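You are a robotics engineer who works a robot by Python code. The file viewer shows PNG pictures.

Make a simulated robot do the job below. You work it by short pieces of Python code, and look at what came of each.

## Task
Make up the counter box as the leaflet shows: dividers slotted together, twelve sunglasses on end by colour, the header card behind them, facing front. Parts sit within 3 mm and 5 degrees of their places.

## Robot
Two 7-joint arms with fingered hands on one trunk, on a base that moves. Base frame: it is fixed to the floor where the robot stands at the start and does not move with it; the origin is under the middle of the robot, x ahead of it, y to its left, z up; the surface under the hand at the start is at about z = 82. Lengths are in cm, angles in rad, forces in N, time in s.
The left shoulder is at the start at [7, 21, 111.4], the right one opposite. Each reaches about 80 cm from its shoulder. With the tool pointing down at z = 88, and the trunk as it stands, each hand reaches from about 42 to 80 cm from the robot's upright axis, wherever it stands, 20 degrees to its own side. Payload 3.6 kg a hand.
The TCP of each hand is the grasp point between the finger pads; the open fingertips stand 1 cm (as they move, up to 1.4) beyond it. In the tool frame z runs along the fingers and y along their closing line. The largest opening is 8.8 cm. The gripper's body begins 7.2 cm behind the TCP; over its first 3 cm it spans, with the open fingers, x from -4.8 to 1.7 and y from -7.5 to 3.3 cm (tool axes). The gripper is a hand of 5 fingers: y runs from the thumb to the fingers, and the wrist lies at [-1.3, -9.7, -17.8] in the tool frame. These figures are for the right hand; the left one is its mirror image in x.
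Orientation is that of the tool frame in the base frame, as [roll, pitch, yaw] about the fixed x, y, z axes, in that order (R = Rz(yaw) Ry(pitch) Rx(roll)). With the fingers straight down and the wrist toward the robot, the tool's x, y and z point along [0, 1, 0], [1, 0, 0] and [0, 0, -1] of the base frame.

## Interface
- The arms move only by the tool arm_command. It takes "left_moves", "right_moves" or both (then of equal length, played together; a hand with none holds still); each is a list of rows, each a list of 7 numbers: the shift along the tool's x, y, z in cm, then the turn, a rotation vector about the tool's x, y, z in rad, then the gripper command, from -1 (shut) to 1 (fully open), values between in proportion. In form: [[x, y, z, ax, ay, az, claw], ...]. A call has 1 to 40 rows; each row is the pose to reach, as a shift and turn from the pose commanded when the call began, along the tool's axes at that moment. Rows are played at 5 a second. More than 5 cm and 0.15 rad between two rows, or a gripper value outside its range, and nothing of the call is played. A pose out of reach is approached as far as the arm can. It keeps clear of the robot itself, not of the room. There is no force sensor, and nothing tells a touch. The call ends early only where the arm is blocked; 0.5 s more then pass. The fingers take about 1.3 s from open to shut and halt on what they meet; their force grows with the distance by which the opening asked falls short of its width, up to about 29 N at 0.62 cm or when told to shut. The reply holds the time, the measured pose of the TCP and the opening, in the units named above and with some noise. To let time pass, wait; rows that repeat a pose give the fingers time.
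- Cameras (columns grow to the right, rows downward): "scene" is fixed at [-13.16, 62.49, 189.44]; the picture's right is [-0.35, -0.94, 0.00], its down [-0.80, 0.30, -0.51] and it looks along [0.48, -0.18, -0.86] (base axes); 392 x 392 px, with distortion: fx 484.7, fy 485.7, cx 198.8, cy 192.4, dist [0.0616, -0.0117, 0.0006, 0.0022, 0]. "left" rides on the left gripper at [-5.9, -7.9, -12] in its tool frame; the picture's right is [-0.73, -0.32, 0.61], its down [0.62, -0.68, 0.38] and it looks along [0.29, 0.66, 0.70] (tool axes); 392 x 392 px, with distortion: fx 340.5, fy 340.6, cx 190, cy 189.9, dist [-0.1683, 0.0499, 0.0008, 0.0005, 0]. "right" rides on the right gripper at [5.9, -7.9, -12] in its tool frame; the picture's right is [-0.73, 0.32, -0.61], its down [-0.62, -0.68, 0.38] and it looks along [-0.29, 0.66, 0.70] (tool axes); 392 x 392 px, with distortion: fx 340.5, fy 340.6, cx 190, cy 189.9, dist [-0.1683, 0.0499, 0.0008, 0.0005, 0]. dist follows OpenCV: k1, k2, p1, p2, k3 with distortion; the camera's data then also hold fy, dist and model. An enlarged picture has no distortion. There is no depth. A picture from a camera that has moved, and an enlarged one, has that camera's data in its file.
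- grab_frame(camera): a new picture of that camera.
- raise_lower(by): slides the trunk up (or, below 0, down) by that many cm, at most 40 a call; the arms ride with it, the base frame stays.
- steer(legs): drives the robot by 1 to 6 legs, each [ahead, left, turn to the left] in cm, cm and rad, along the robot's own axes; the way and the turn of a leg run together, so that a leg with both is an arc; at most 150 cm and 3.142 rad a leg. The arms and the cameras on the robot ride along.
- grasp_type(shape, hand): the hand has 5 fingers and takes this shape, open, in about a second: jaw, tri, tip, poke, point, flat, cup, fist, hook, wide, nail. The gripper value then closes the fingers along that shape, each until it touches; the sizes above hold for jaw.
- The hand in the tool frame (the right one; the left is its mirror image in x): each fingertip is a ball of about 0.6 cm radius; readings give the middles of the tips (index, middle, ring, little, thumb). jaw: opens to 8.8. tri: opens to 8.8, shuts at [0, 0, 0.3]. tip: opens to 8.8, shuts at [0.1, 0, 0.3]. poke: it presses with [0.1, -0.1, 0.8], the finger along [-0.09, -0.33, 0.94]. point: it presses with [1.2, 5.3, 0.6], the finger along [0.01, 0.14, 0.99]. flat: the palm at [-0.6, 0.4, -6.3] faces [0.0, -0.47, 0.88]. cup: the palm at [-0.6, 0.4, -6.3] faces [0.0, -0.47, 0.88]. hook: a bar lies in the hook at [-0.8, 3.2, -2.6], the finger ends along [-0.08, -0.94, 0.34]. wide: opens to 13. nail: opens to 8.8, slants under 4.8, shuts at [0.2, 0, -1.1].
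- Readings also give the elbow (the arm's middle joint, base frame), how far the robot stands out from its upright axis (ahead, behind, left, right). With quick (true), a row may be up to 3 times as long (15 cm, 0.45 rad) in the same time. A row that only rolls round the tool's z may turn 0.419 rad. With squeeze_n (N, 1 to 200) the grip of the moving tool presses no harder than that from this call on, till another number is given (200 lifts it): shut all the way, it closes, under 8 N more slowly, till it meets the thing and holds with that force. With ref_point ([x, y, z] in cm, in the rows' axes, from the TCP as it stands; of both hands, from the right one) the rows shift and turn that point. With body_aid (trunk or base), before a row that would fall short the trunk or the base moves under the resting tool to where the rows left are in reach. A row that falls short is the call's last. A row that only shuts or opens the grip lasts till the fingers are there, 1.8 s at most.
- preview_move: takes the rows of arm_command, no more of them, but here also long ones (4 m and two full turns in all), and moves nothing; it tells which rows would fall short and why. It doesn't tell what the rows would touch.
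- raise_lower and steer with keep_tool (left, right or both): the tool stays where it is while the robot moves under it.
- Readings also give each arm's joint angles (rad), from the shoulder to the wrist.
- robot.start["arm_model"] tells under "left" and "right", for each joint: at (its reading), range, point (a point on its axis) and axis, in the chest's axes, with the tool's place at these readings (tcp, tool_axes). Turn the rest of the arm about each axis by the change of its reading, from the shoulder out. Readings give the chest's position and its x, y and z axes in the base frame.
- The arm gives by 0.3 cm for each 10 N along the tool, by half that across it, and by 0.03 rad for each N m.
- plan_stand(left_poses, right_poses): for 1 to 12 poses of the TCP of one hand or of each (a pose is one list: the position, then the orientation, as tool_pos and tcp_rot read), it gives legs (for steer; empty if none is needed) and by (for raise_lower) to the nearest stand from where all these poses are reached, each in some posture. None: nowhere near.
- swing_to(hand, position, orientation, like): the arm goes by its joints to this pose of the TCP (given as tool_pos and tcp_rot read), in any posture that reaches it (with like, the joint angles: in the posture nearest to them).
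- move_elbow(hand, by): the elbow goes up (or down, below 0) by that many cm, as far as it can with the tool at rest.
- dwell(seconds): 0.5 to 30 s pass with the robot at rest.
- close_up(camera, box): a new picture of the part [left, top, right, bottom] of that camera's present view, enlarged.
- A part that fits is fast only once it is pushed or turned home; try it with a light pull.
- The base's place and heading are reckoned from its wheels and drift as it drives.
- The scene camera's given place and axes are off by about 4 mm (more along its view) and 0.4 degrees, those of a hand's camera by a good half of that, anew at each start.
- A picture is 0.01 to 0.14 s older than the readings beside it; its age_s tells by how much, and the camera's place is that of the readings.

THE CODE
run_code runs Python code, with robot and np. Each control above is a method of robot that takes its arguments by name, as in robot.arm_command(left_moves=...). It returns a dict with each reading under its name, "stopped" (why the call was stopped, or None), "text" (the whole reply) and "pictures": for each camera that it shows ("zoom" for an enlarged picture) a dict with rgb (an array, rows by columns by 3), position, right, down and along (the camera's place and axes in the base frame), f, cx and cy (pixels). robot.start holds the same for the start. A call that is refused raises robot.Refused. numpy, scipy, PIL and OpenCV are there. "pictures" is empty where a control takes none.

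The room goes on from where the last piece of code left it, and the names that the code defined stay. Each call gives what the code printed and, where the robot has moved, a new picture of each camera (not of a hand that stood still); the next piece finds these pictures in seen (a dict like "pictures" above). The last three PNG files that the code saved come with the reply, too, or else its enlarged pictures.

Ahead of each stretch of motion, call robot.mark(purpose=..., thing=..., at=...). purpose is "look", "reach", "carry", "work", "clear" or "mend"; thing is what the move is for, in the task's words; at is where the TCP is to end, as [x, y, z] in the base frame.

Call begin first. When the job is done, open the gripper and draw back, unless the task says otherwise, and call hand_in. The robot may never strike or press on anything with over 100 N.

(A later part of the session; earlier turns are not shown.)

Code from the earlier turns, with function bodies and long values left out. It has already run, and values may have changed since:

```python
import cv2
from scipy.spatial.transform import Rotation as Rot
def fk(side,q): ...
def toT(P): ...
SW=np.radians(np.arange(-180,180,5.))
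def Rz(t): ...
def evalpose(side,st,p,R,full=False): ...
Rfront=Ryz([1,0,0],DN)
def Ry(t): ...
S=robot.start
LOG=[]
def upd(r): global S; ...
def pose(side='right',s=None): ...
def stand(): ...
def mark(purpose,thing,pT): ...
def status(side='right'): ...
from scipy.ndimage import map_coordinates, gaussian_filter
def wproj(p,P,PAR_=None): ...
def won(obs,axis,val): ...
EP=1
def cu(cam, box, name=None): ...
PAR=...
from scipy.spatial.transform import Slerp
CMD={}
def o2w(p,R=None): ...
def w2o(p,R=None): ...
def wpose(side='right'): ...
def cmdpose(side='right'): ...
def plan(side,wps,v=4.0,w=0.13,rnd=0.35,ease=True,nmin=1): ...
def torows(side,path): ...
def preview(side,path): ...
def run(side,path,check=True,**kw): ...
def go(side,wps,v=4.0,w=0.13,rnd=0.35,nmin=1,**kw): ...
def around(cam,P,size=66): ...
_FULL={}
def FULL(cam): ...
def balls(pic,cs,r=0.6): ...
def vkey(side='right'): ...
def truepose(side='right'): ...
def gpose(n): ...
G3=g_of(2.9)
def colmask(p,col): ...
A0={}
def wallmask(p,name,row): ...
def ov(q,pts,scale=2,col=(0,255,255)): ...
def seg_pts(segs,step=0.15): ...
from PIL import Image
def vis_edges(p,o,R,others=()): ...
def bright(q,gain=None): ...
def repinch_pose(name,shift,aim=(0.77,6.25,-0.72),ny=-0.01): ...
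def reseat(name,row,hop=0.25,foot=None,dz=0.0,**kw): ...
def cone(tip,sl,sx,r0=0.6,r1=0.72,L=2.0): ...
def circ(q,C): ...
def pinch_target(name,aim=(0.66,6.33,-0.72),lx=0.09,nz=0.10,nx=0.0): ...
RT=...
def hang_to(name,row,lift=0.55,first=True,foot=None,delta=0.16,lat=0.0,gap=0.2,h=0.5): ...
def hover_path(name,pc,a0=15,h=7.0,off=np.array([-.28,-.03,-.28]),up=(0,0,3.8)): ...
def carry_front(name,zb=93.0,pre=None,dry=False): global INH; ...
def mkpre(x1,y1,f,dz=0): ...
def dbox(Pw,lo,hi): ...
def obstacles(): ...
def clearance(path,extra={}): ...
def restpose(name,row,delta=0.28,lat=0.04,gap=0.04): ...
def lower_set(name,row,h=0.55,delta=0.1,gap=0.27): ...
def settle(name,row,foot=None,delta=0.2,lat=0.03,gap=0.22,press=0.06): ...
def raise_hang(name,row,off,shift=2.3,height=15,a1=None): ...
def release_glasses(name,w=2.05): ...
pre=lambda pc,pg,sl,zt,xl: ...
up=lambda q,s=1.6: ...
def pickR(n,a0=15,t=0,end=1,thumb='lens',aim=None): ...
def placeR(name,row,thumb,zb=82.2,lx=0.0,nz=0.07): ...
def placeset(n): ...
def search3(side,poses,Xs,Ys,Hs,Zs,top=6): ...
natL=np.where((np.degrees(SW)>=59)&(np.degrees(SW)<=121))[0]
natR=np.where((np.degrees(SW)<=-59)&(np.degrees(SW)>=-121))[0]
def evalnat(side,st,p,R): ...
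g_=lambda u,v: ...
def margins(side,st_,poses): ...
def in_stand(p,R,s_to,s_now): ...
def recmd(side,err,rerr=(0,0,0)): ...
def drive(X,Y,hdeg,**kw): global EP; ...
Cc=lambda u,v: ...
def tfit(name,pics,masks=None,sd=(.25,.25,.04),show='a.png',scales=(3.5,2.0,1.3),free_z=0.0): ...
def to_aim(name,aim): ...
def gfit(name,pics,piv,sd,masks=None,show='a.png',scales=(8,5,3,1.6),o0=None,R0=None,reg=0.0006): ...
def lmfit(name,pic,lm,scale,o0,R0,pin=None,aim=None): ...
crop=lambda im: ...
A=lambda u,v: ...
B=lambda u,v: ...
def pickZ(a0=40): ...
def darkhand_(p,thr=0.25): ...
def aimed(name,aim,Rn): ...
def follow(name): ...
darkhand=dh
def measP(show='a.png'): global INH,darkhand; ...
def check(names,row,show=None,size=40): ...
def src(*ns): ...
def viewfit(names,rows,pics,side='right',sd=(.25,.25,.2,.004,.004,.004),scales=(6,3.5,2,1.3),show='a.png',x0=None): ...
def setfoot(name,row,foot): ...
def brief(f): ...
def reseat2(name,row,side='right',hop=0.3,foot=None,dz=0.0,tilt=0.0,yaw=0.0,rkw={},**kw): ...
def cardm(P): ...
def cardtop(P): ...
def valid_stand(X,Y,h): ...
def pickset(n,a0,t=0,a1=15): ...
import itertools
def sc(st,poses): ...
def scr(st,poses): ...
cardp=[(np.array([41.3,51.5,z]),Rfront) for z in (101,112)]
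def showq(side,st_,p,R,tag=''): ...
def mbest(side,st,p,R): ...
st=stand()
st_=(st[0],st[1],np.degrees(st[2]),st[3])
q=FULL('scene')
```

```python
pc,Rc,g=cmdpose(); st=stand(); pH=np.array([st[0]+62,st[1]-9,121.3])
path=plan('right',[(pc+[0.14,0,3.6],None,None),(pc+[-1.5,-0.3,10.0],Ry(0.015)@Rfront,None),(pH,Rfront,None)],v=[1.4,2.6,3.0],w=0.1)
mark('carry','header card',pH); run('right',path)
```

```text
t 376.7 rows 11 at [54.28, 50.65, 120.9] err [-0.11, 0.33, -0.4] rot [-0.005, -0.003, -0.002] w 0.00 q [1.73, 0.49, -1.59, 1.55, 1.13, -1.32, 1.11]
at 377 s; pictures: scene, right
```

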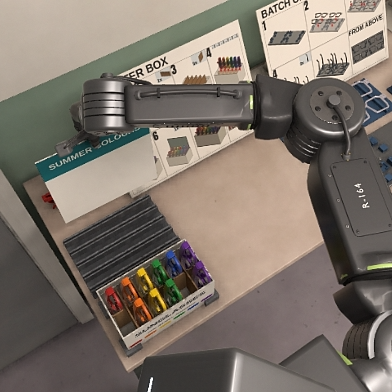

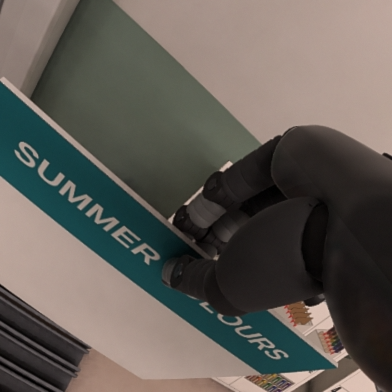

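```python
pR,RR=pickR('redB',-10,-4,thumb='temple'); mark('reach','red sunglasses',pR)
drive(-7,53,-20)
e=pose('right')[0]-CMD['right'][0]; er=Rot.from_matrix(pose('right')[1]@CMD['right'][1].T).as_rotvec()
upd(robot.raise_lower(by=float(round(118.5-stand()[3],1)))); recmd('right',e,er)
status('right'); status('left'); print(S['stands out'])
```

```text
leg [ 1.74 -6.14 -0.34]
  stand [ -6.97  52.98  -0.35 132.66] stopped None
t 381.2 right T [ 48.55  25.02 107.14] y [0.944, -0.331, 0.005] z [0.004, -0.003, -1.0] w 0.0 q [ 1.72  0.49 -1.58  1.55  1.13 -1.32  1.11] E [ 15.  10. 123.] stand [ -6.97  52.98  -0.35 118.42]
t 381.2 left T [ 40.75  83.77 124.9 ] y [0.941, -0.339, -0.001] z [-0.001, -0.002, -1.0] w 8.78 q [ 0.91  2.   -0.31  1.92  1.96 -1.42  0.19] E [  9. 100. 128.] stand [ -6.97  52.98  -0.35 118.42]
[65.6, 26.7, 56.2, 39.2]
at 381 s; pictures: scene, right, left
```

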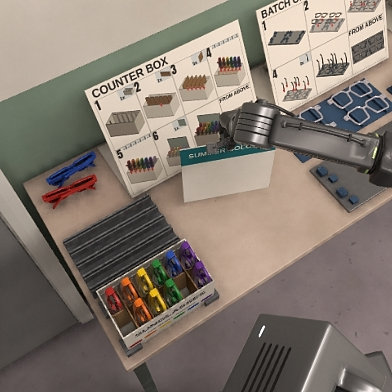

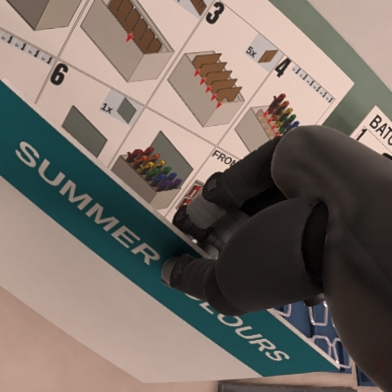

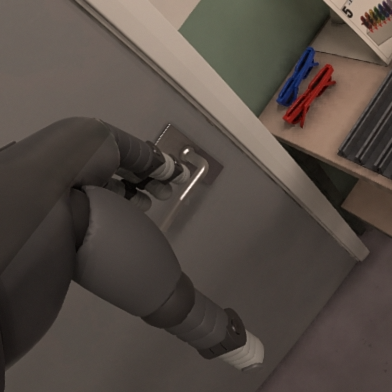

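```python
_darkR=darkhand
HPOLY=np.array([[392,115],[300,118],[262,138],[200,170],[172,235],[182,243],[200,243],[205,258],[208,272],[160,268],[150,290],[158,322],[225,340],[305,325],[345,392],[392,392]])
def darkhand(p):
    if p['cam']=='right': return _darkR(p)
    if '_hm' not in p:
        u,v=np.meshgrid(np.arange(392.),np.arange(392.)); x=(u-p['cx'])/p['f']; y=(v-p['cy'])/p.get('fy',p['f']); r2=x*x+y*y; s=1-0.1683*r2+0.0499*r2*r2
        if 'dist' in p and p.get('dist') is not None and p['f']<400: s=s*0+1
        M=np.zeros((392,392),np.uint8); P=HPOLY.copy(); P[:,0]=np.maximum(380-P[:,0],-5); cv2.fillPoly(M,[P.astype(np.int32)],1)
        p['_hm']=cv2.remap(M,(190+340.5*x*s).astype(np.float32),(190+340.5*y*s).astype(np.float32),cv2.INTER_NEAREST)>0
    return p['_hm']
def eprep(p,name,row,o,R,others):
    P,T,K=vis_edges(p,o,R,others); uv=wproj(p,P@R.T+o); uv2=wproj(p,(P+0.02*T)@R.T+o); t=uv2-uv; ln=np.linalg.norm(t,axis=1); t/=ln[:,None]+1e-9
    ok=(uv>6).all(1)&(uv<385).all(1); iu=np.clip(np.round(uv).astype(int),0,391); bad=np.zeros((392,392),bool)
    if row: bad|=wallmask(p,name,row)
    if p['cam']!='scene': bad|=darkhand(p)
    if '_rm' in p: bad|=p['_rm']&(cv2.dilate(colmask(p,name[:3]).astype(np.float32),np.ones((9,9),np.uint8))<0.5)
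    ok&=~bad[iu[:,1],iu[:,0]]; w=ln/ln.max()*np.where(K==0,1,0.5)
    return P[ok],np.c_[-t[ok,1],t[ok,0]],w[ok],K[ok]
SP={}
for n,f in (('redB','a.png'),('blueB','b.png')):
    o,R=gpose(n); SP[n]=[around('scene',o+R@[1,0,-2],66),around('scene',o+R@[1,4.5,-2],36)]
    tfit(n,SP[n],sd=(.4,.4,.04),scales=(6,3.5,2,1.3),show=f)
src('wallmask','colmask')
```

```text
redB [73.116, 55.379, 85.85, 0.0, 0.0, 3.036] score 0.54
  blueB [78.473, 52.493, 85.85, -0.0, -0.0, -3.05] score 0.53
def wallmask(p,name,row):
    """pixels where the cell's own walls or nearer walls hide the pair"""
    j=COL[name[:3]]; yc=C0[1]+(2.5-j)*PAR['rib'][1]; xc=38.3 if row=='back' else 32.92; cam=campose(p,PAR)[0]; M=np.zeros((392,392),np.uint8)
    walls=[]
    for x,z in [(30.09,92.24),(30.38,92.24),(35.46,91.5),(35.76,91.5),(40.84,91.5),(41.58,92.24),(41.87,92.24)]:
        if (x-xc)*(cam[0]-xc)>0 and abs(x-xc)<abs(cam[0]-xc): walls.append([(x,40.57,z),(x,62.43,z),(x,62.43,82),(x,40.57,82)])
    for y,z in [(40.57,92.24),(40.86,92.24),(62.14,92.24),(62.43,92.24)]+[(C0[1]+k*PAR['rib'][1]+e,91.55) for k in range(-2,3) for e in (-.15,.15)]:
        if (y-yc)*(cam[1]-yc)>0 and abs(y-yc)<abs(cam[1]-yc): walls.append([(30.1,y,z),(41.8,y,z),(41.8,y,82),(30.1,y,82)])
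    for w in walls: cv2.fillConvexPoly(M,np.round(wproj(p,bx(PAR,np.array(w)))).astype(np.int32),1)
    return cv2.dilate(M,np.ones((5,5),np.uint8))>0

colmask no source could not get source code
at 381 s; pictures: a.png, b.png
```

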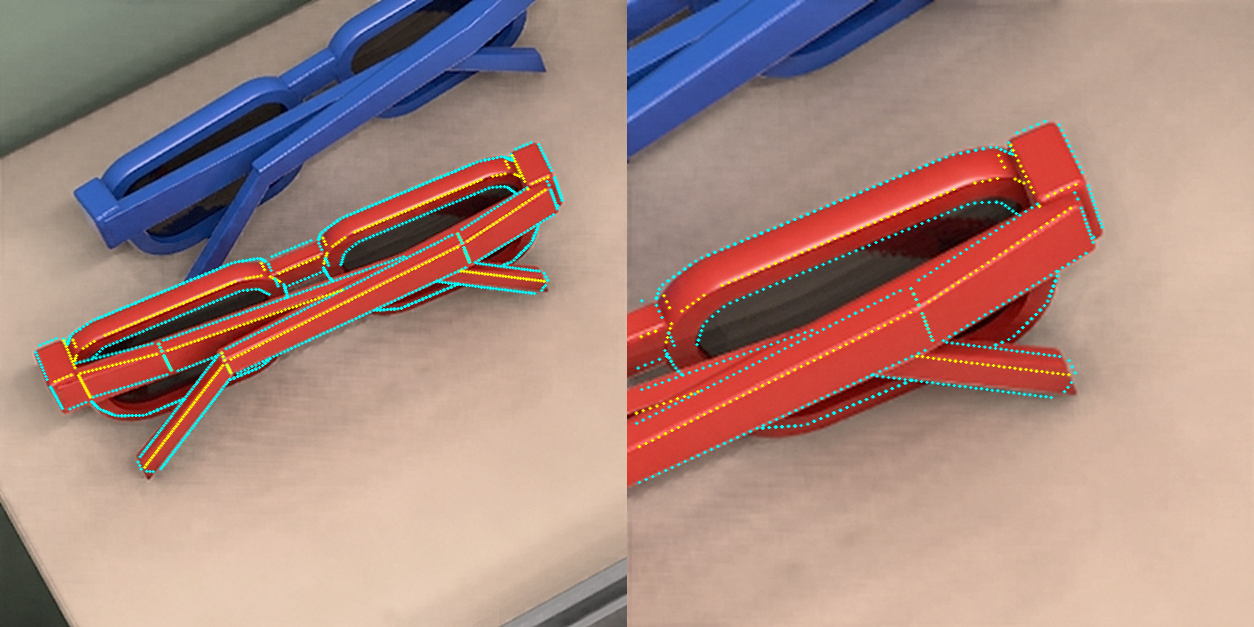

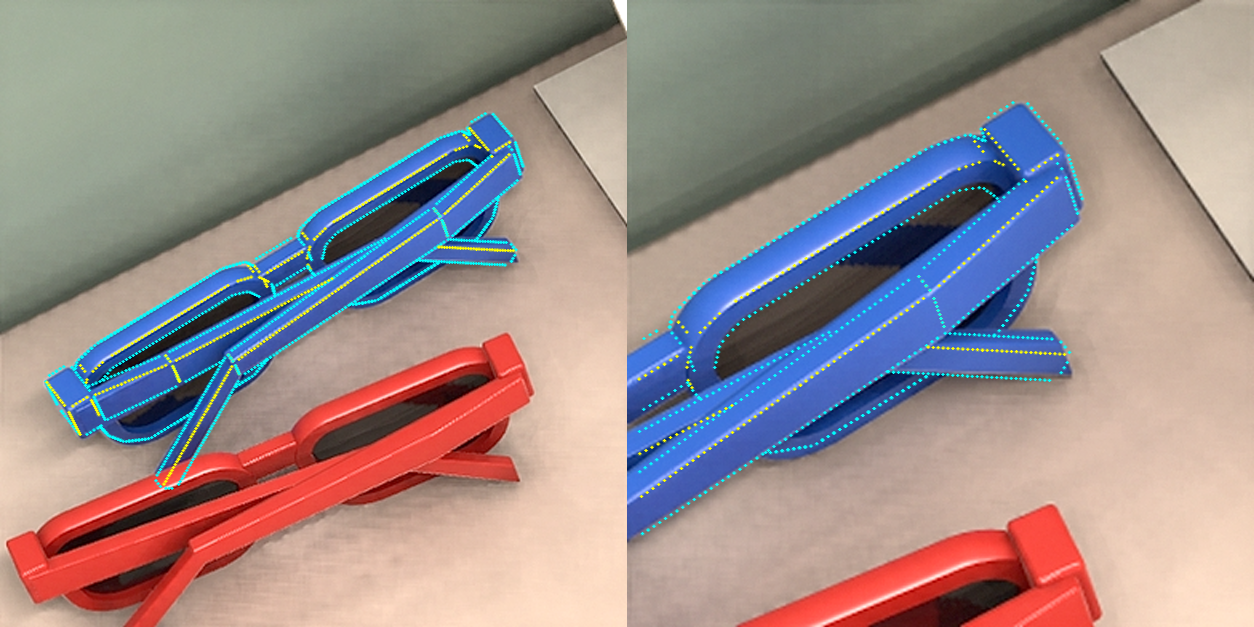

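```python
cmdpose('left'); VL=vkey('left'); PAR[VL]=np.zeros(6)
ql=around('left',[75,54,84],90)
viewfit(['redB','blueB'],[None,None],[ql],side='left',sd=(.7,.7,.3,.001,.001,.001),scales=(10,6,3.5,2,1.3))
print(truepose('left')[0]-wpose('left')[0],PAR['d%d'%EP])
# leaflet edge
q=cu('scene',[70,70,190,200]) if False else cu('scene',[70,75,200,205]); Image.fromarray(up(bright(q),2.5)).save('b.png'); QLF=q
```

```text
view [-0.32  0.54  0.09 -0.   -0.    0.  ] score 0.57 2
[-0.31  0.53  0.09] [ 0.18 -0.51 -0.18  0.  ]
at 381 s; pictures: a.png, b.png
```

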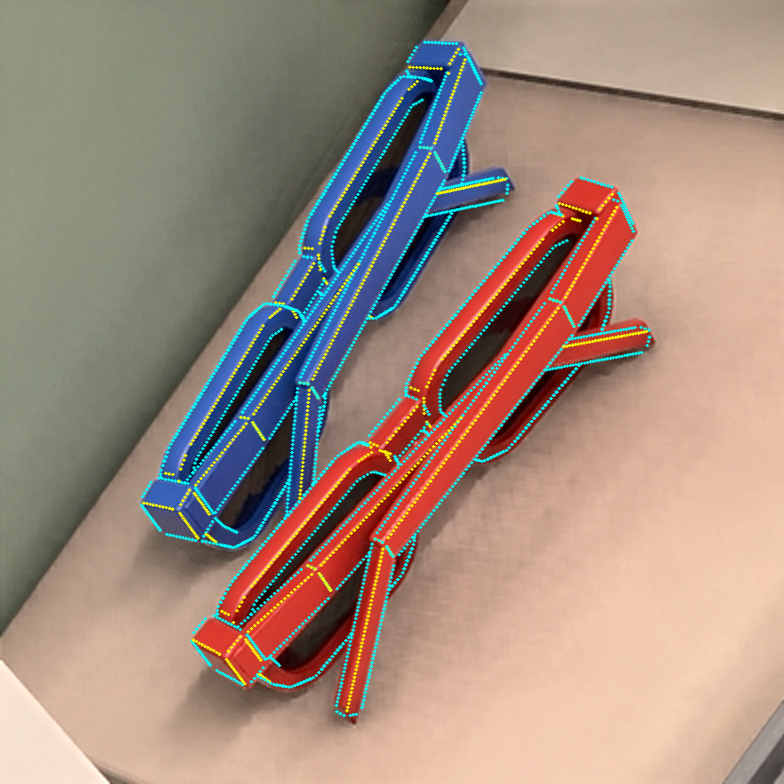

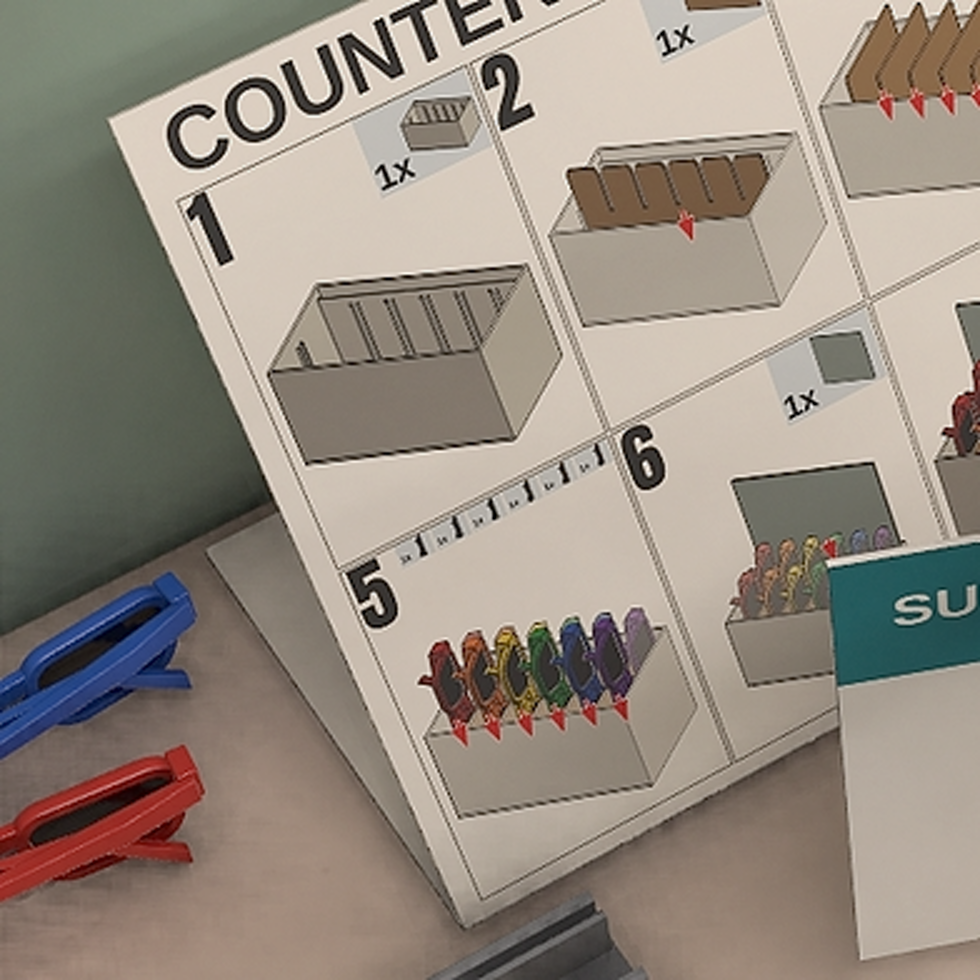

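```python
PAR['d%d'%EP][:3]+=[-0.28,0.48,0.08]; PAR[VL]=PAR[VL]-np.r_[-0.28,0.48,0.08,0,0,0]
u=lambda x,y:(np.array([x,y])+.5)/2.5-.5
b0=won((QLF,u(468,928)),2,82.0); b1=won((QLF,u(207,552)),2,82.2); print(b0,b1,won((QLF,u(108,120)),1,b0[1]))
pt,Rt=truepose('right'); c=pt+Rt@[5.9,-7.9,-12]
q=around('scene',c,70); Image.fromarray(ov(bright(q),[seg_pts(balls(q,[c],r),0.15) for r in (1,2,3)],2)).save('a.png')
```

```text
[63.   43.33 82.  ] [81.81 43.48 82.2 ] [ 78.51  43.33 107.57]
at 381 s; pictures: a.png
```

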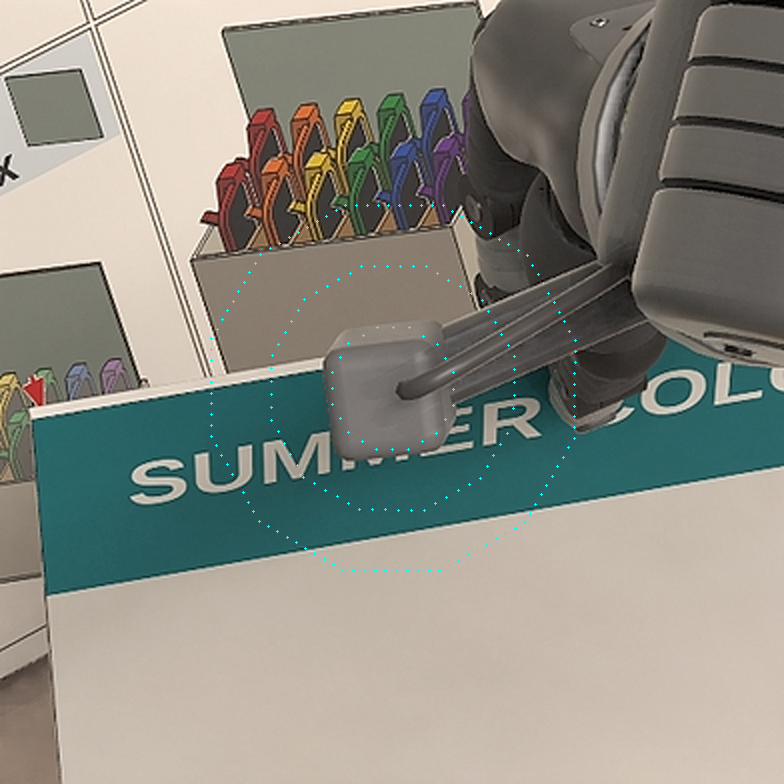

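```python
AIM=np.array([0.74,6.38,-0.72])
def lpick(n,a0,t=0,aim=AIM,mid=np.array([0.0,0,0.3]),yaw=0):
    _,Rt=pickR(n,a0,t,thumb='temple'); Rt=Rz(np.radians(yaw))@Rt; o,R=gpose(n); return o+R@aim-Rt@mid,Rt
def camclear(p,R):
    c=p+R@[-5.9,-7.9,-12.3]; d=(63+0.59*(c[2]-82)-c[0])/1.161; return c.round(1),round(float(np.hypot(d,max(0,c[1]-43.45))),2)
st=stand(); st_=(st[0],st[1],np.degrees(st[2]),st[3])
for a0 in (15,5,-5):
    p,R=lpick('redB',a0); print(a0,p.round(2),camclear(p,R)); showq('left',st_,p,R,'pick'); showq('left',st_,p-6*R[:,2],R,'hover')
for zb in (82.2,94): showq('left',st_,*placeR('redB','front','temple',zb,lx=0.1,nz=-0.07),'place')
upd(robot.grasp_type(shape='tip',hand='left')); CMD['left']=(CMD['left'][0],CMD['left'][1],1.0); print(S['left_fingertips'])
```

```text
15 [71.7  49.04 85.42] (array([62.9, 41. , 95.8]), 7.08)
    pick out
    hover out
5 [71.7  49.09 85.43] (array([63.1, 43. , 97.2]), 7.61)
    pick out
   hover      sw 25 ok (25, 135) m 0.24 [1.29, 0.04, -0.44, 0.27, 0.12, -0.96, 0.39] [35.0, 60.0, 113.0]
-5 [71.71 49.14 85.43] (array([63.3, 45.2, 98.2]), 8.12)
    pick out
   hover      sw 70 ok (25, 135) m 0.51 [1.31, 0.3, -1.2, 0.54, 0.94, -0.9, 0.57] [36.0, 66.0, 112.0]
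   place      sw 75 ok (65, 100) m 0.27 [0.26, 1.24, -0.32, 2.24, 1.71, -1.14, -0.5] [21.0, 95.0, 109.0]
   place      sw 85 ok (70, 95) m 0.27 [1.68, 1.44, -1.47, 2.24, 2.1, -1.11, -0.44] [23.0, 96.0, 120.0]
[[0.03, 4.81, 0.17], [0.77, -0.29, -3.58], [2.07, -0.57, -4.39], [2.98, -0.81, -4.61], [-0.01, -5.01, 0.17]]
at 382 s; pictures: scene
```

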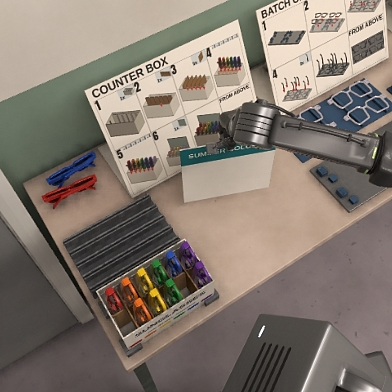

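```python
for a0,t in ((-10,0),(-10,-4),(-15,-2),(-15,-4),(-20,0),(-20,-4)):
    p,R=lpick('redB',a0,t); print(a0,t,camclear(p,R)); showq('left',st_,*w2o(p,R),'pick')
p,R=lpick('redB',-15,-4); ph=p-6*R[:,2]; pc,Rc,g=cmdpose('left'); sl=Slerp([0,1],Rot.from_matrix([Rc,R]))
path=plan('left',[(pc+0.72*(ph-pc)+[1.5,0,3.5],sl(0.8).as_matrix(),G3),(ph,R,G3)],v=[4.4,3.0],w=0.12)
print(len(path),np.array([np.r_[p_,g_] for p_,_,g_ in path]).round(1).tolist()); print(preview('left',path+[(p+2*R[:,2]*-1,R,G3),(p,R,G3)]))
```

```text
-10 0 (array([63.5, 46.3, 98.6]), 8.52)
    pick out
-10 -4 (array([62.6, 46.3, 98. ]), 8.95)
   pick       sw 25 ok (25, 135) m 0.46 [1.07, 0.16, -0.39, 0.49, 0.34, -0.79, 0.38] [34.0, 64.0, 106.0]
-15 -2 (array([63.2, 47.5, 98.6]), 9.22)
   pick       sw 25 ok (25, 135) m 0.36 [1.11, 0.17, -0.39, 0.4, 0.5, -0.76, 0.29] [35.0, 64.0, 107.0]
-15 -4 (array([62.7, 47.5, 98.3]), 9.4)
   pick       sw 25 ok (25, 135) m 0.48 [1.05, 0.19, -0.38, 0.52, 0.45, -0.77, 0.34] [34.0, 65.0, 106.0]
-20 0 (array([63.7, 48.7, 99. ]), 9.59)
    pick out
-20 -4 (array([62.8, 48.6, 98.4]), 9.94)
   pick       sw 25 ok (25, 135) m 0.49 [1.03, 0.21, -0.36, 0.52, 0.57, -0.74, 0.3] [34.0, 66.0, 105.0]
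17 [[41.5, 82.9, 124.0, 1.0], [43.8, 80.6, 122.0, 0.8], [46.3, 78.0, 119.8, 0.7], [48.8, 75.5, 117.6, 0.5], [51.4, 73.0, 115.4, 0.4], [53.9, 70.5, 113.3, 0.3], [56.4, 68.0, 111.0, 0.1], [58.9, 65.5, 108.9, -0.0], [61.4, 62.9, 106.6, -0.2], [63.8, 60.5, 104.5, -0.3], [65.3, 58.7, 102.3, -0.3], [66.5, 57.2, 100.2, -0.3], [67.6, 55.7, 98.1, -0.3], [68.8, 54.2, 96.0, -0.3], [70.0, 52.7, 93.9, -0.3], [71.0, 51.3, 91.9, -0.3], [71.4, 50.8, 91.2, -0.3]]
left hand would fall short: row 14, 15, 16, 17, 18, 19 (row 14: joint 1, 2 at its end (1 is at the shoulder); short by 2.0 cm and 0.0 rad; another posture of the arm reaches the last pose; with body_aid the robot looks for a place from which the rows are in reach)
at 382 s; pictures: scene
```

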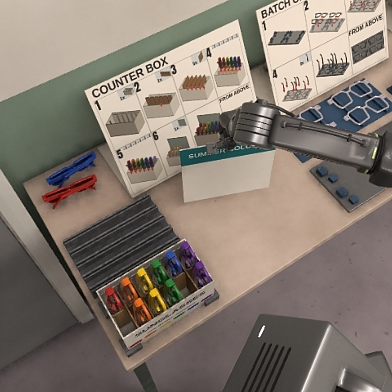

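```python
def chestW():
    c=toT(S['chest position']); A=RT.T@np.array(S['chest axes']).T; return o2w(c,A)
def fkW(side,q):
    p,R,pts,_=fk(side,q); c,A=chestW(); return c+A@p,A@R,pts@A.T+c
q0=np.array(S['left_joint angles']); print(fkW('left',q0)[0],wpose('left')[0])
def ikq(side,p,R,sw):
    r=evalpose(side,stand(),*w2o(p,R),True); Q,E,m=r; i=np.abs(np.degrees(SW)-sw).argmin(); return Q[0,i],m[0,i]
pm_=ph+[-4.5,5,9]; q1,m=ikq('left',pm_,R,90); print(pm_,q1.round(2),m)
for f in np.linspace(0,1,9):
    pp,RR,pts=fkW('left',q0+f*(q1-q0)); print(round(f,2),pp.round(1),RR[:,2].round(2),'elbow',pts[3].round(0),'wrist',pts[5].round(0))
for via in ([48,80,104],[55,78,106],[45,74,108]):
    pa=plan('left',[(via,sl(0.4).as_matrix(),G3),(ph+[-3,3,5],R,G3),(ph,R,G3),(p,R,G3)],v=4.4,w=0.12); print(via,len(pa),preview('left',pa)[:160])
```

```text
[ 40.49  83.71 124.74] [ 40.67  83.74 124.78]
[ 66.94  55.78 100.2 ] [ 1.52  0.83 -1.56  1.31  1.17 -0.87  0.96] 0.5433624093867583
0.0 [ 40.5  83.7 124.7] [-0. -0. -1.] elbow [  9.  99. 128.] wrist [ 32.  88. 143.]
0.12 [ 45.2  83.7 121.3] [-0.01 -0.15 -0.99] elbow [ 13. 100. 125.] wrist [ 36.  90. 138.]
0.25 [ 49.9  82.4 117.3] [-0.03 -0.27 -0.96] elbow [ 16.  99. 122.] wrist [ 41.  90. 134.]
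0.38 [ 54.2  79.7 113.3] [-0.04 -0.34 -0.94] elbow [ 20.  98. 119.] wrist [ 45.  88. 130.]
0.5 [ 58.   75.9 109.4] [-0.06 -0.38 -0.92] elbow [ 24.  96. 118.] wrist [ 49.  85. 126.]
0.62 [ 61.1  71.2 106. ] [-0.06 -0.39 -0.92] elbow [ 27.  93. 116.] wrist [ 53.  80. 122.]
0.75 [ 63.7  66.1 103.2] [-0.05 -0.37 -0.93] elbow [ 30.  90. 116.] wrist [ 55.  74. 120.]
0.88 [ 65.7  60.9 101.2] [-0.02 -0.32 -0.95] elbow [ 33.  86. 116.] wrist [ 56.  68. 118.]
1.0 [ 67.3  55.9 100.1] [ 0.04 -0.26 -0.96] elbow [ 35.  82. 117.] wrist [ 57.  63. 116.]
[48, 80, 104] 18 every row is in reach
[55, 78, 106] 17 every row is in reach
[45, 74, 108] 17 every row is in reach
at 382 s; pictures: scene
```

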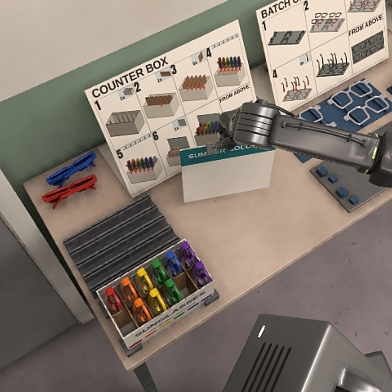

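```python
A0['redB']=-15
pa=plan('left',[([55,78,106],sl(0.45).as_matrix(),G3),(ph+[-3,3,5],R,G3),(ph,R,G3)],v=[4.4,4.4,3.2],w=0.12)
p2,R2=lpick('redB',15,0); p2=p2+[-3,3,14.5]
pp,Rp=placeR('redB','front','temple',82.2,lx=0.1,nz=-0.07); pu=pp+[0,0,11.5]
rest=[(p,R,G3),(p2,R2,G3),((p2+pu)/2+[0,4,5],Rz(-np.pi/4)@R2,G3),(pu+[0,0,2],Rp,G3),(pu,Rp,G3),(pp,Rp,G3),(pp+[0,0,6],Rp,G3)]
print(len(pa),robot.preview_move(left_moves=torows('left',pa+rest))['text'][:900])
```

```text
16 every row is in reach
left fingertips at the last pose, as now bent (base frame): [[20.8, 61.7, 101.9], [20.7, 67.2, 105.3], [22.0, 67.8, 105.9], [22.8, 68.2, 106.1], [18.6, 71.2, 101.3]]
at 382 s; pictures: scene
```

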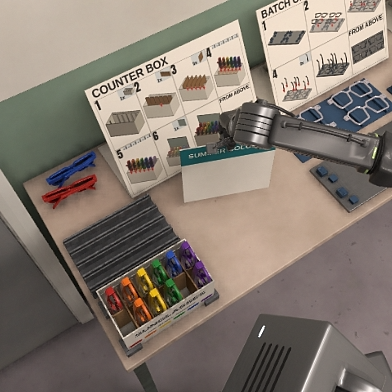

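```python
mark('reach','red sunglasses',p)
try: run('left',pa)
except RuntimeError as e: print(e)
def tipsW(side='left',idx=(0,4)):
    pt,Rt=truepose(side); return np.array(S[side+'_fingertips'])[list(idx)]@Rt.T+pt
def tipsL(name):
    pt,Rt=truepose('left'); o,R=gpose(name); t=(tipsW()-o)@R
    print('  tips',t.round(2).tolist(),'normal in tool',(Rt.T@R[:,0]).round(3).tolist(),'long in tool',(Rt.T@R[:,1]).round(3).tolist(),'true-cmd',(pt-cmdpose('left')[0]).round(2)); return t
VL=vkey('left'); PAR[VL]=np.zeros(6); o,Rg=gpose('redB')
qs=[around('left',o+Rg@[0.5,4.5,-2],120),around('left',o+Rg@[0.5,-4,-2],100)]
viewfit(['redB','blueB'],[None,None],qs,side='left',sd=(.4,.4,.3,.004,.004,.004),scales=(10,6,3.5,2,1.3)); tipsL('redB'); print(S['left_fingertips'])
```

```text
t 386.8 rows 16 at [71.38, 51.05, 91.08] err [-0.06, 0.27, -0.12] rot [-0.002, 0.001, -0.001] w 2.88 q [1.06, 0.42, -0.73, 0.89, 0.69, -0.95, 0.59]
  view [-0.2  -0.26 -0.32  0.   -0.01 -0.  ] score 0.45 3
  tips [[-0.69, 4.87, 4.77], [3.4, 4.88, 4.6]] normal in tool [-0.007, -0.997, -0.08] long in tool [-0.966, -0.014, 0.259] true-cmd [-0.09 -0.   -0.32]
[[-0.02, 1.93, 0.43], [0.84, -0.34, -3.9], [2.12, -0.61, -4.61], [3.12, -0.7, -5.19], [-0.01, -2.16, 0.27]]
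at 387 s; pictures: scene, left, a.png
```

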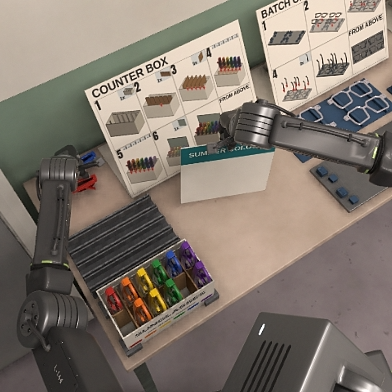

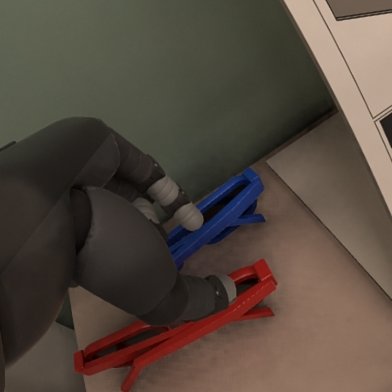

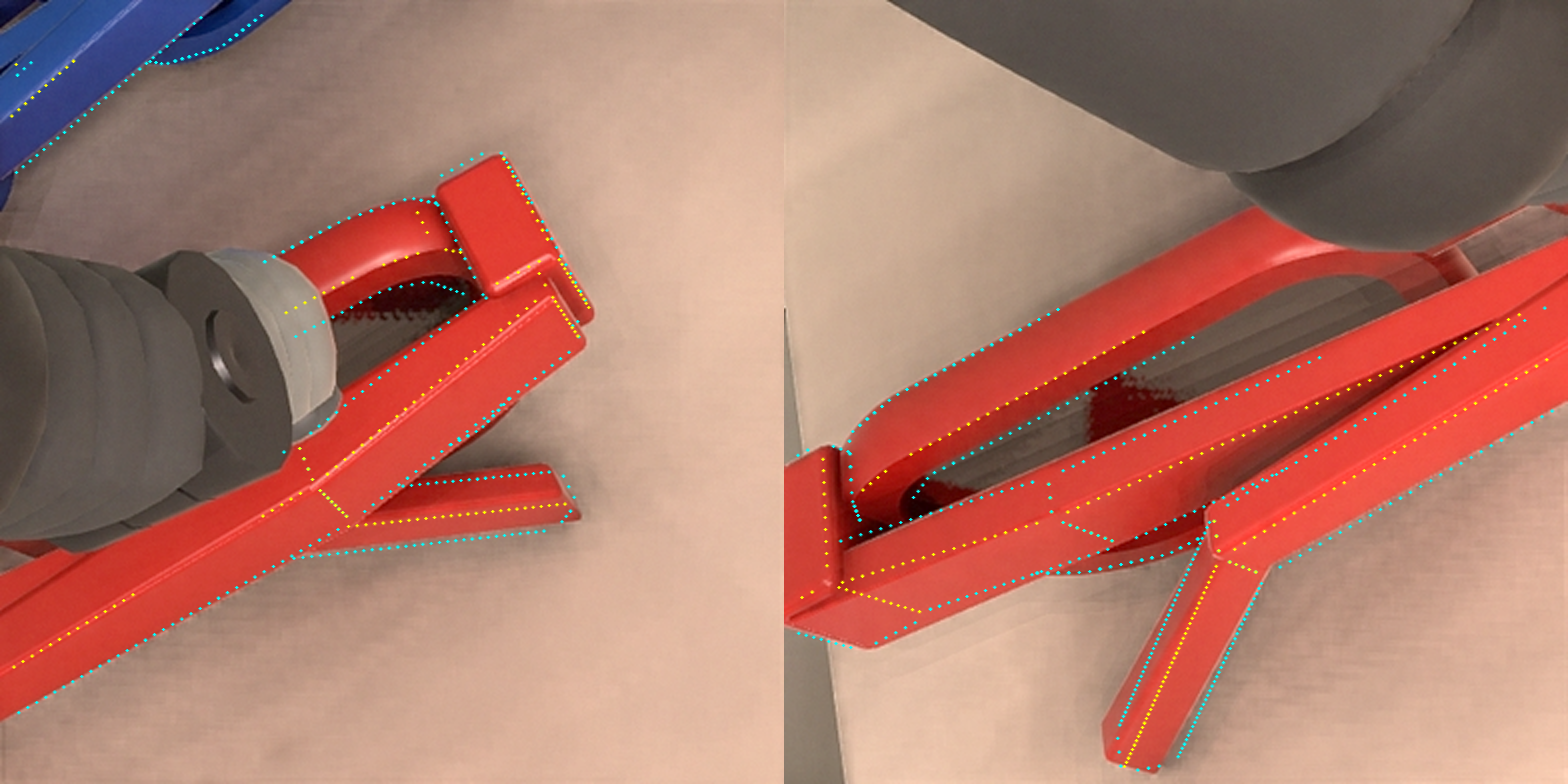

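```python
print(list(_FULL.keys())[:5],len(_FULL))
cands=[]
for k,pf in _FULL.items():
    if pf['cam']!='right': continue
    i=int(pf['view'][1:]); s_=LOG[i-1]
    if s_['right_shape']=='tip' and 2.6<s_['right_width']<3.1: cands.append((k,s_['right_width'],np.array(s_['right_fingertips'])[[0,4]].round(2).tolist()))
for c in cands: print(c)
print(np.array(S['left_fingertips'])[[0,4]])
```

```text
[('right', 4), ('scene', 4), ('right', 5), ('scene', 5), ('right', 7)] 248
(('right', 52), 2.62, [[0.03, 2.11, 0.39], [-0.02, -2.21, 0.29]])
(('right', 53), 2.62, [[0.03, 2.11, 0.39], [-0.02, -2.21, 0.29]])
(('right', 60), 2.98, [[-0.04, 2.0, 0.32], [0.05, -2.05, 0.19]])
(('right', 61), 2.98, [[-0.04, 2.0, 0.32], [0.05, -2.05, 0.19]])
(('right', 86), 3.01, [[0.01, 1.98, 0.3], [0.06, -2.11, 0.23]])
(('right', 87), 3.01, [[0.01, 1.98, 0.3], [0.06, -2.11, 0.23]])
(('right', 124), 2.74, [[-0.02, 2.1, 0.34], [0.01, -2.15, 0.28]])
(('right', 125), 2.74, [[-0.02, 2.1, 0.34], [0.01, -2.15, 0.28]])
(('right', 133), 2.96, [[-0.04, 2.0, 0.34], [0.05, -2.07, 0.16]])
(('right', 134), 2.96, [[-0.04, 2.0, 0.34], [0.05, -2.07, 0.16]])
(('right', 148), 2.86, [[0.04, 1.95, 0.34], [-0.05, -2.19, 0.17]])
(('right', 149), 2.86, [[0.04, 1.95, 0.34], [-0.05, -2.19, 0.17]])
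[[-0.02  1.93  0.43]
 [-0.01 -2.16  0.27]]
at 387 s; pictures: none, as the robot has not moved
```

```python
pl=FULL('left'); L=pl['rgb']; ims=[]
for key in (('right',148),('right',86),('right',60)):
    Rr=_FULL[key]['rgb']; M=np.float32([[-1,0,380],[0,1,0]]); Rm=cv2.warpAffine(Rr,M,(392,392))
    g=lambda im:np.log(cv2.resize(im,None,fx=4,fy=4,interpolation=cv2.INTER_CUBIC).astype(np.float32).mean(2)+10)
    e=lambda im:np.clip(np.hypot(gaussian_filter(g(im),2.5,order=(0,1)),gaussian_filter(g(im),2.5,order=(1,0)))*9000,0,255)
    a,b=e(L),e(Rm); ims.append(np.dstack([a,b,b]).astype(np.uint8)[440:1360,80:1000])
Image.fromarray(np.hstack(ims[:2])).save('a.png')
print(PAR['m_right'].round(4).tolist(),PAR['m_left'].round(4).tolist())
```

```text
[-0.1486, -0.2367, 0.2006, 0.0002, -0.0043, 0.0017] [-0.0398, -0.0255, -0.0977, -0.0018, -0.0008, 0.0017]
at 387 s; pictures: a.png
```

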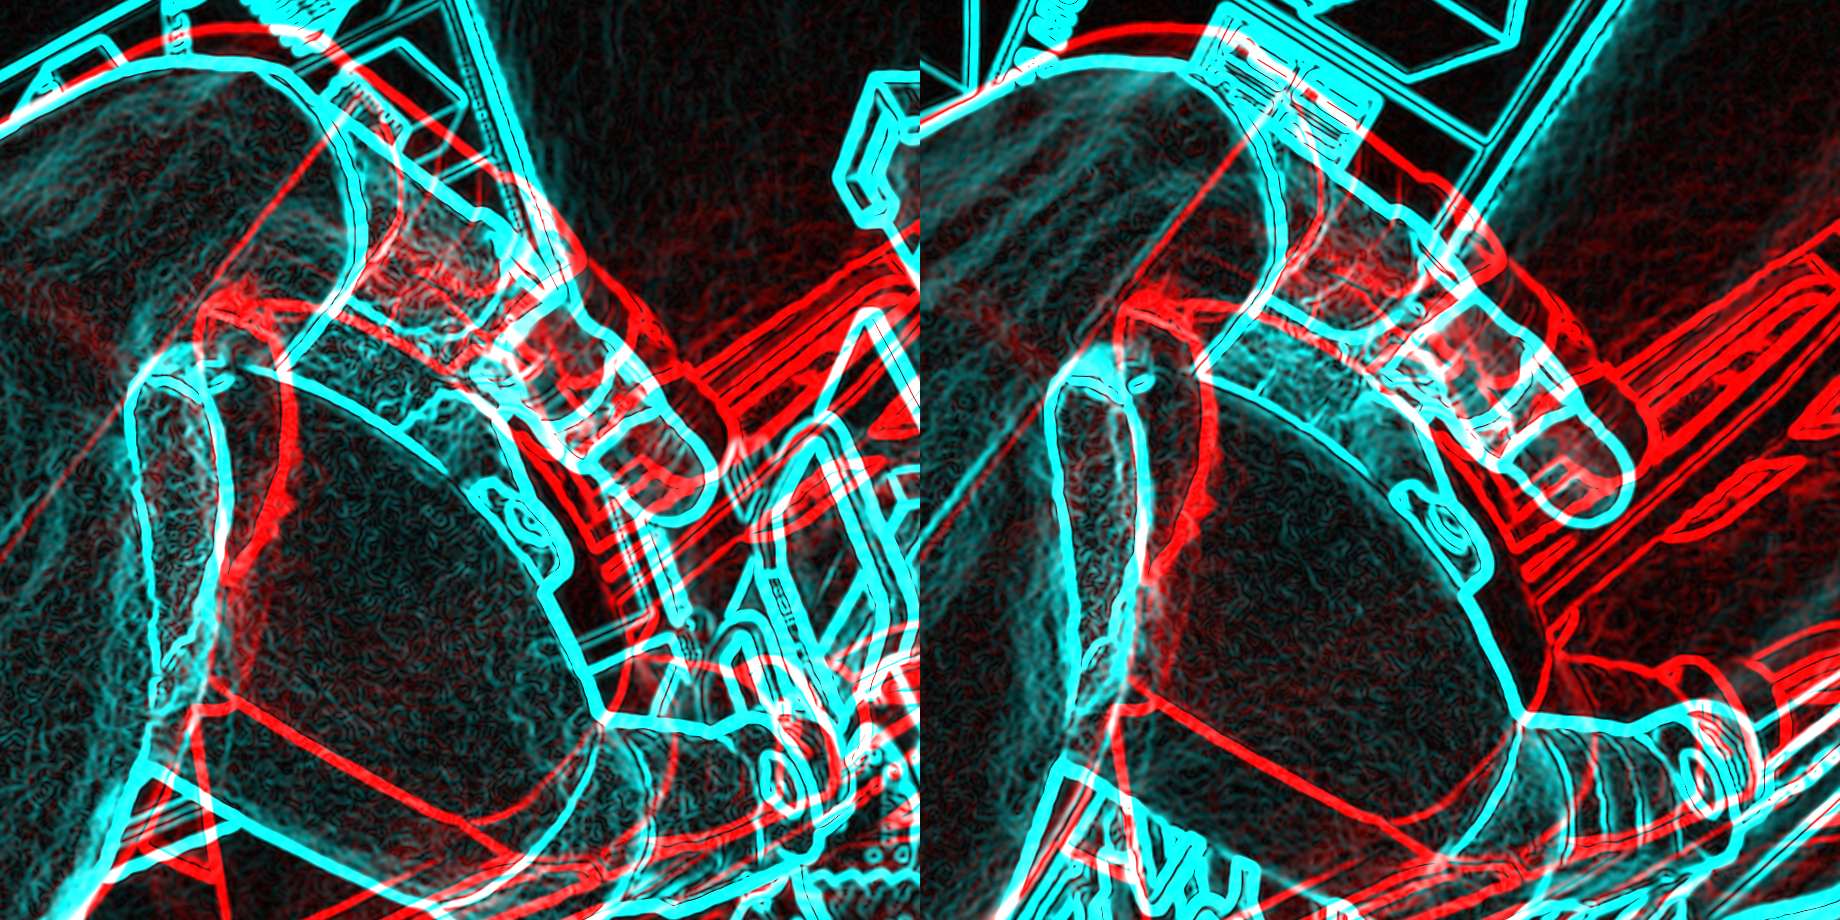

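```python
def tens(im,s=2.2):
    g=np.log(cv2.resize(im,None,fx=4,fy=4,interpolation=cv2.INTER_CUBIC).astype(np.float32).mean(2)+10); gx=gaussian_filter(g,s,order=(0,1)); gy=gaussian_filter(g,s,order=(1,0))
    m=np.hypot(gx,gy); k=1/(m+1e-6)/(m+0.006); return np.dstack([(gx*gx-gy*gy)*k,2*gx*gy*k]).astype(np.float32)
Mm=np.float32([[-1,0,380],[0,1,0]])
TR=np.mean([tens(cv2.warpAffine(_FULL[('right',i)]['rgb'],Mm,(392,392))) for i in (60,86,133,148,124)],0); TL=tens(L)
patches={'idx tip':((188,229),14,16.9),'idx mid':((163,203),14,16.7),'pip':((141,168),14,16.0),'mcp':((100,150),20,12.5),'crease':((64,212),18,8.5),'junction':((171,292),13,11.1),'thumb ip':((205,297),13,13.0),'thumb tip':((222,300),13,14.0),'thenar low':((140,322),18,10.0)}
obs=[]
for k,((u_,v_),h,z) in patches.items():
    t_=TR[(v_-h)*4:(v_+h)*4,(u_-h)*4:(u_+h)*4]; x=(u_-190)/340.5; y=(v_-190)/340.5; du=(0.25-0.45*x)*340/z; dv=(-0.45-0.45*y+0.06)*340/z
    u0=int((u_+du-h-5)*4); v0=int((v_+dv-h-5)*4); w_=TL[v0:v0+(2*h+10)*4,u0:u0+(2*h+10)*4]
    r=cv2.matchTemplate(w_,t_,cv2.TM_CCORR_NORMED); j,i=np.unravel_index(r.argmax(),r.shape); d=np.array([(u0+i)/4-(u_-h),(v0+j)/4-(v_-h)])
    print('%-11s'%k,d,'pred',np.round([du,dv],1),'r %.2f'%r.max(),(d*z/340).round(2)); obs.append((x,y,z,d,r.max()))
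```

```text
idx tip     [  5.5 -10. ] pred [ 5.1 -8.9] r 0.44 [ 0.27 -0.5 ]
idx mid     [  6.25 -10.  ] pred [ 5.8 -8.3] r 0.39 [ 0.31 -0.49]
pip         [ 7.75 -9.  ] pred [ 6.7 -7.7] r 0.50 [ 0.36 -0.42]
mcp         [ 9.75 -8.75] pred [10.  -9.2] r 0.43 [ 0.36 -0.32]
crease      [ 15.75 -16.  ] pred [ 16.7 -16.8] r 0.41 [ 0.39 -0.4 ]
junction    [  8.  -15.5] pred [  8.4 -16.1] r 0.44 [ 0.26 -0.51]
thumb ip    [  5.   -14.25] pred [  6.  -13.9] r 0.46 [ 0.19 -0.54]
thumb tip   [  4.75 -13.25] pred [  5. -13.] r 0.47 [ 0.2  -0.55]
thenar low  [  8. -20.] pred [ 10.7 -19.2] r 0.31 [ 0.24 -0.59]
at 387 s; pictures: none, as the robot has not moved
```

```python
PAR['m_left']=np.array([-0.035,0.18,-0.24,0,0,0.0]); PAR[VL]=np.zeros(6)
qs=[around('left',o+Rg@[0.5,4.5,-2],120),around('left',o+Rg@[0.5,-4,-2],120),around('left',gpose('blueB')[0]+[0,-5,-2],90)]
viewfit(['redB','blueB'],[None,None],qs,side='left',sd=(.4,.4,.3,.003,.003,.003),scales=(10,6,3.5,2,1.3),show=None); tipsL('redB')
q=cu('left',[140,180,290,330]); P,T_,K=vis_edges(q,o,Rg)
Image.fromarray(ov(bright(q),[seg_pts(balls(q,tipsW()),0.1),P@Rg.T+o],2.2)).save('a.png')
```

```text
view [ 0.09 -0.31 -0.16  0.   -0.01 -0.  ] score 0.43 4
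  tips [[-0.89, 4.88, 4.86], [3.2, 4.88, 4.72]] normal in tool [-0.006, -0.997, -0.072] long in tool [-0.966, -0.013, 0.257] true-cmd [ 0.11 -0.03 -0.22]
at 387 s; pictures: a.png
```

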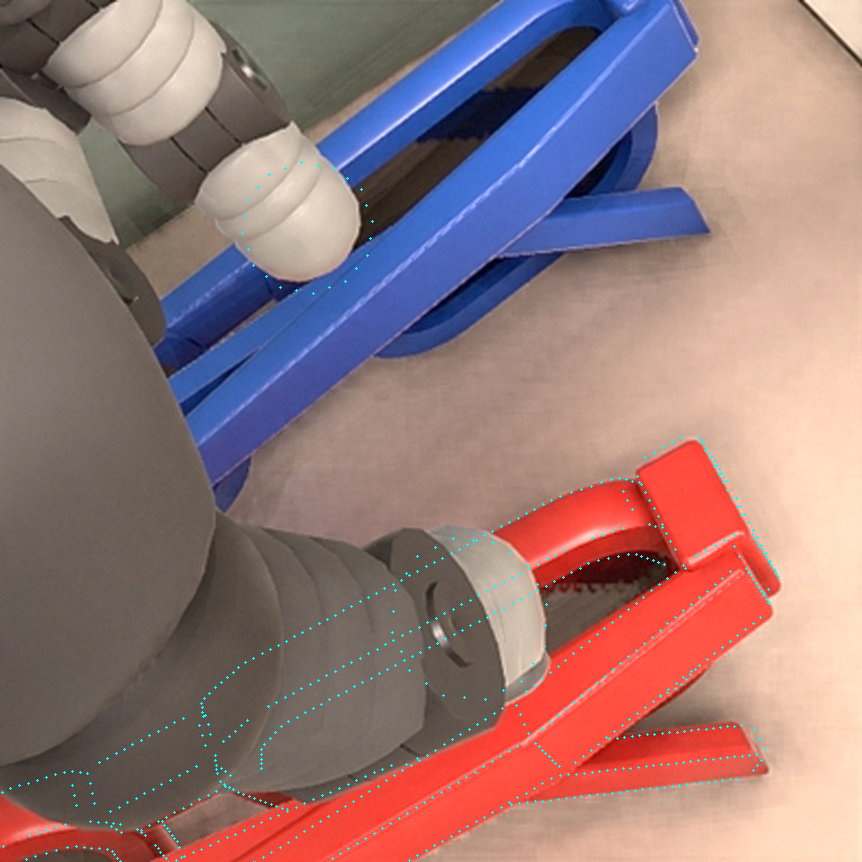

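```python
def ldescend(name,aim=AIM):
    o,Rg=gpose(name); d=o+Rg@aim-tipsW().mean(0); pc,Rc,g=cmdpose('left'); vo=PAR[vkey('left')].copy(); print('  d',d.round(2))
    go('left',[(pc+d+Rc[:,2]*-3.0,Rc,None),(pc+d,Rc,None)],v=[2,1.3])
    PAR[vkey('left')]=vo
def lview(names,rows,pics,sd=(.25,.25,.2,.003,.003,.003),**kw): viewfit(names,rows,pics,side='left',sd=sd,**kw)
ldescend('redB'); o,Rg=gpose('redB')
qs=[around('left',o+Rg@[0.5,5.0,-2],130),around('left',o+Rg@[0.5,-4,-2],130),around('left',gpose('blueB')[0]+[0,-5,-2],100)]
lview(['redB','blueB'],[None,None],qs,show='a.png'); tipsL('redB')
q=around('left',tipsW().mean(0),130); P,T_,K=vis_edges(q,o,Rg); sq=around('scene',tipsW().mean(0),40); P2,T_,K=vis_edges(sq,o,Rg)
Image.fromarray(np.hstack([ov(bright(q),[seg_pts(balls(q,tipsW()),0.1),P@Rg.T+o],2),ov(bright(sq),[seg_pts(balls(sq,tipsW()),0.1),P2@Rg.T+o],2)])).save('b.png')
```

```text
d [ 0.26 -1.54 -5.51]
t 388.4 rows 6 at [71.5, 49.34, 85.62] err [-0.2, 0.1, -0.07] rot [-0.002, 0.001, -0.001] w 2.88 q [1.05, 0.32, -0.74, 0.68, 0.67, -0.79, 0.55]
  view [ 0.23 -0.07 -0.05 -0.01  0.    0.01] score 0.46 3
  tips [[-1.4, 6.57, -0.67], [2.69, 6.62, -0.81]] normal in tool [0.004, -0.997, -0.075] long in tool [-0.965, -0.024, 0.261] true-cmd [ 0.18 -0.25 -0.24]
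at 388 s; pictures: scene, left, b.png
```

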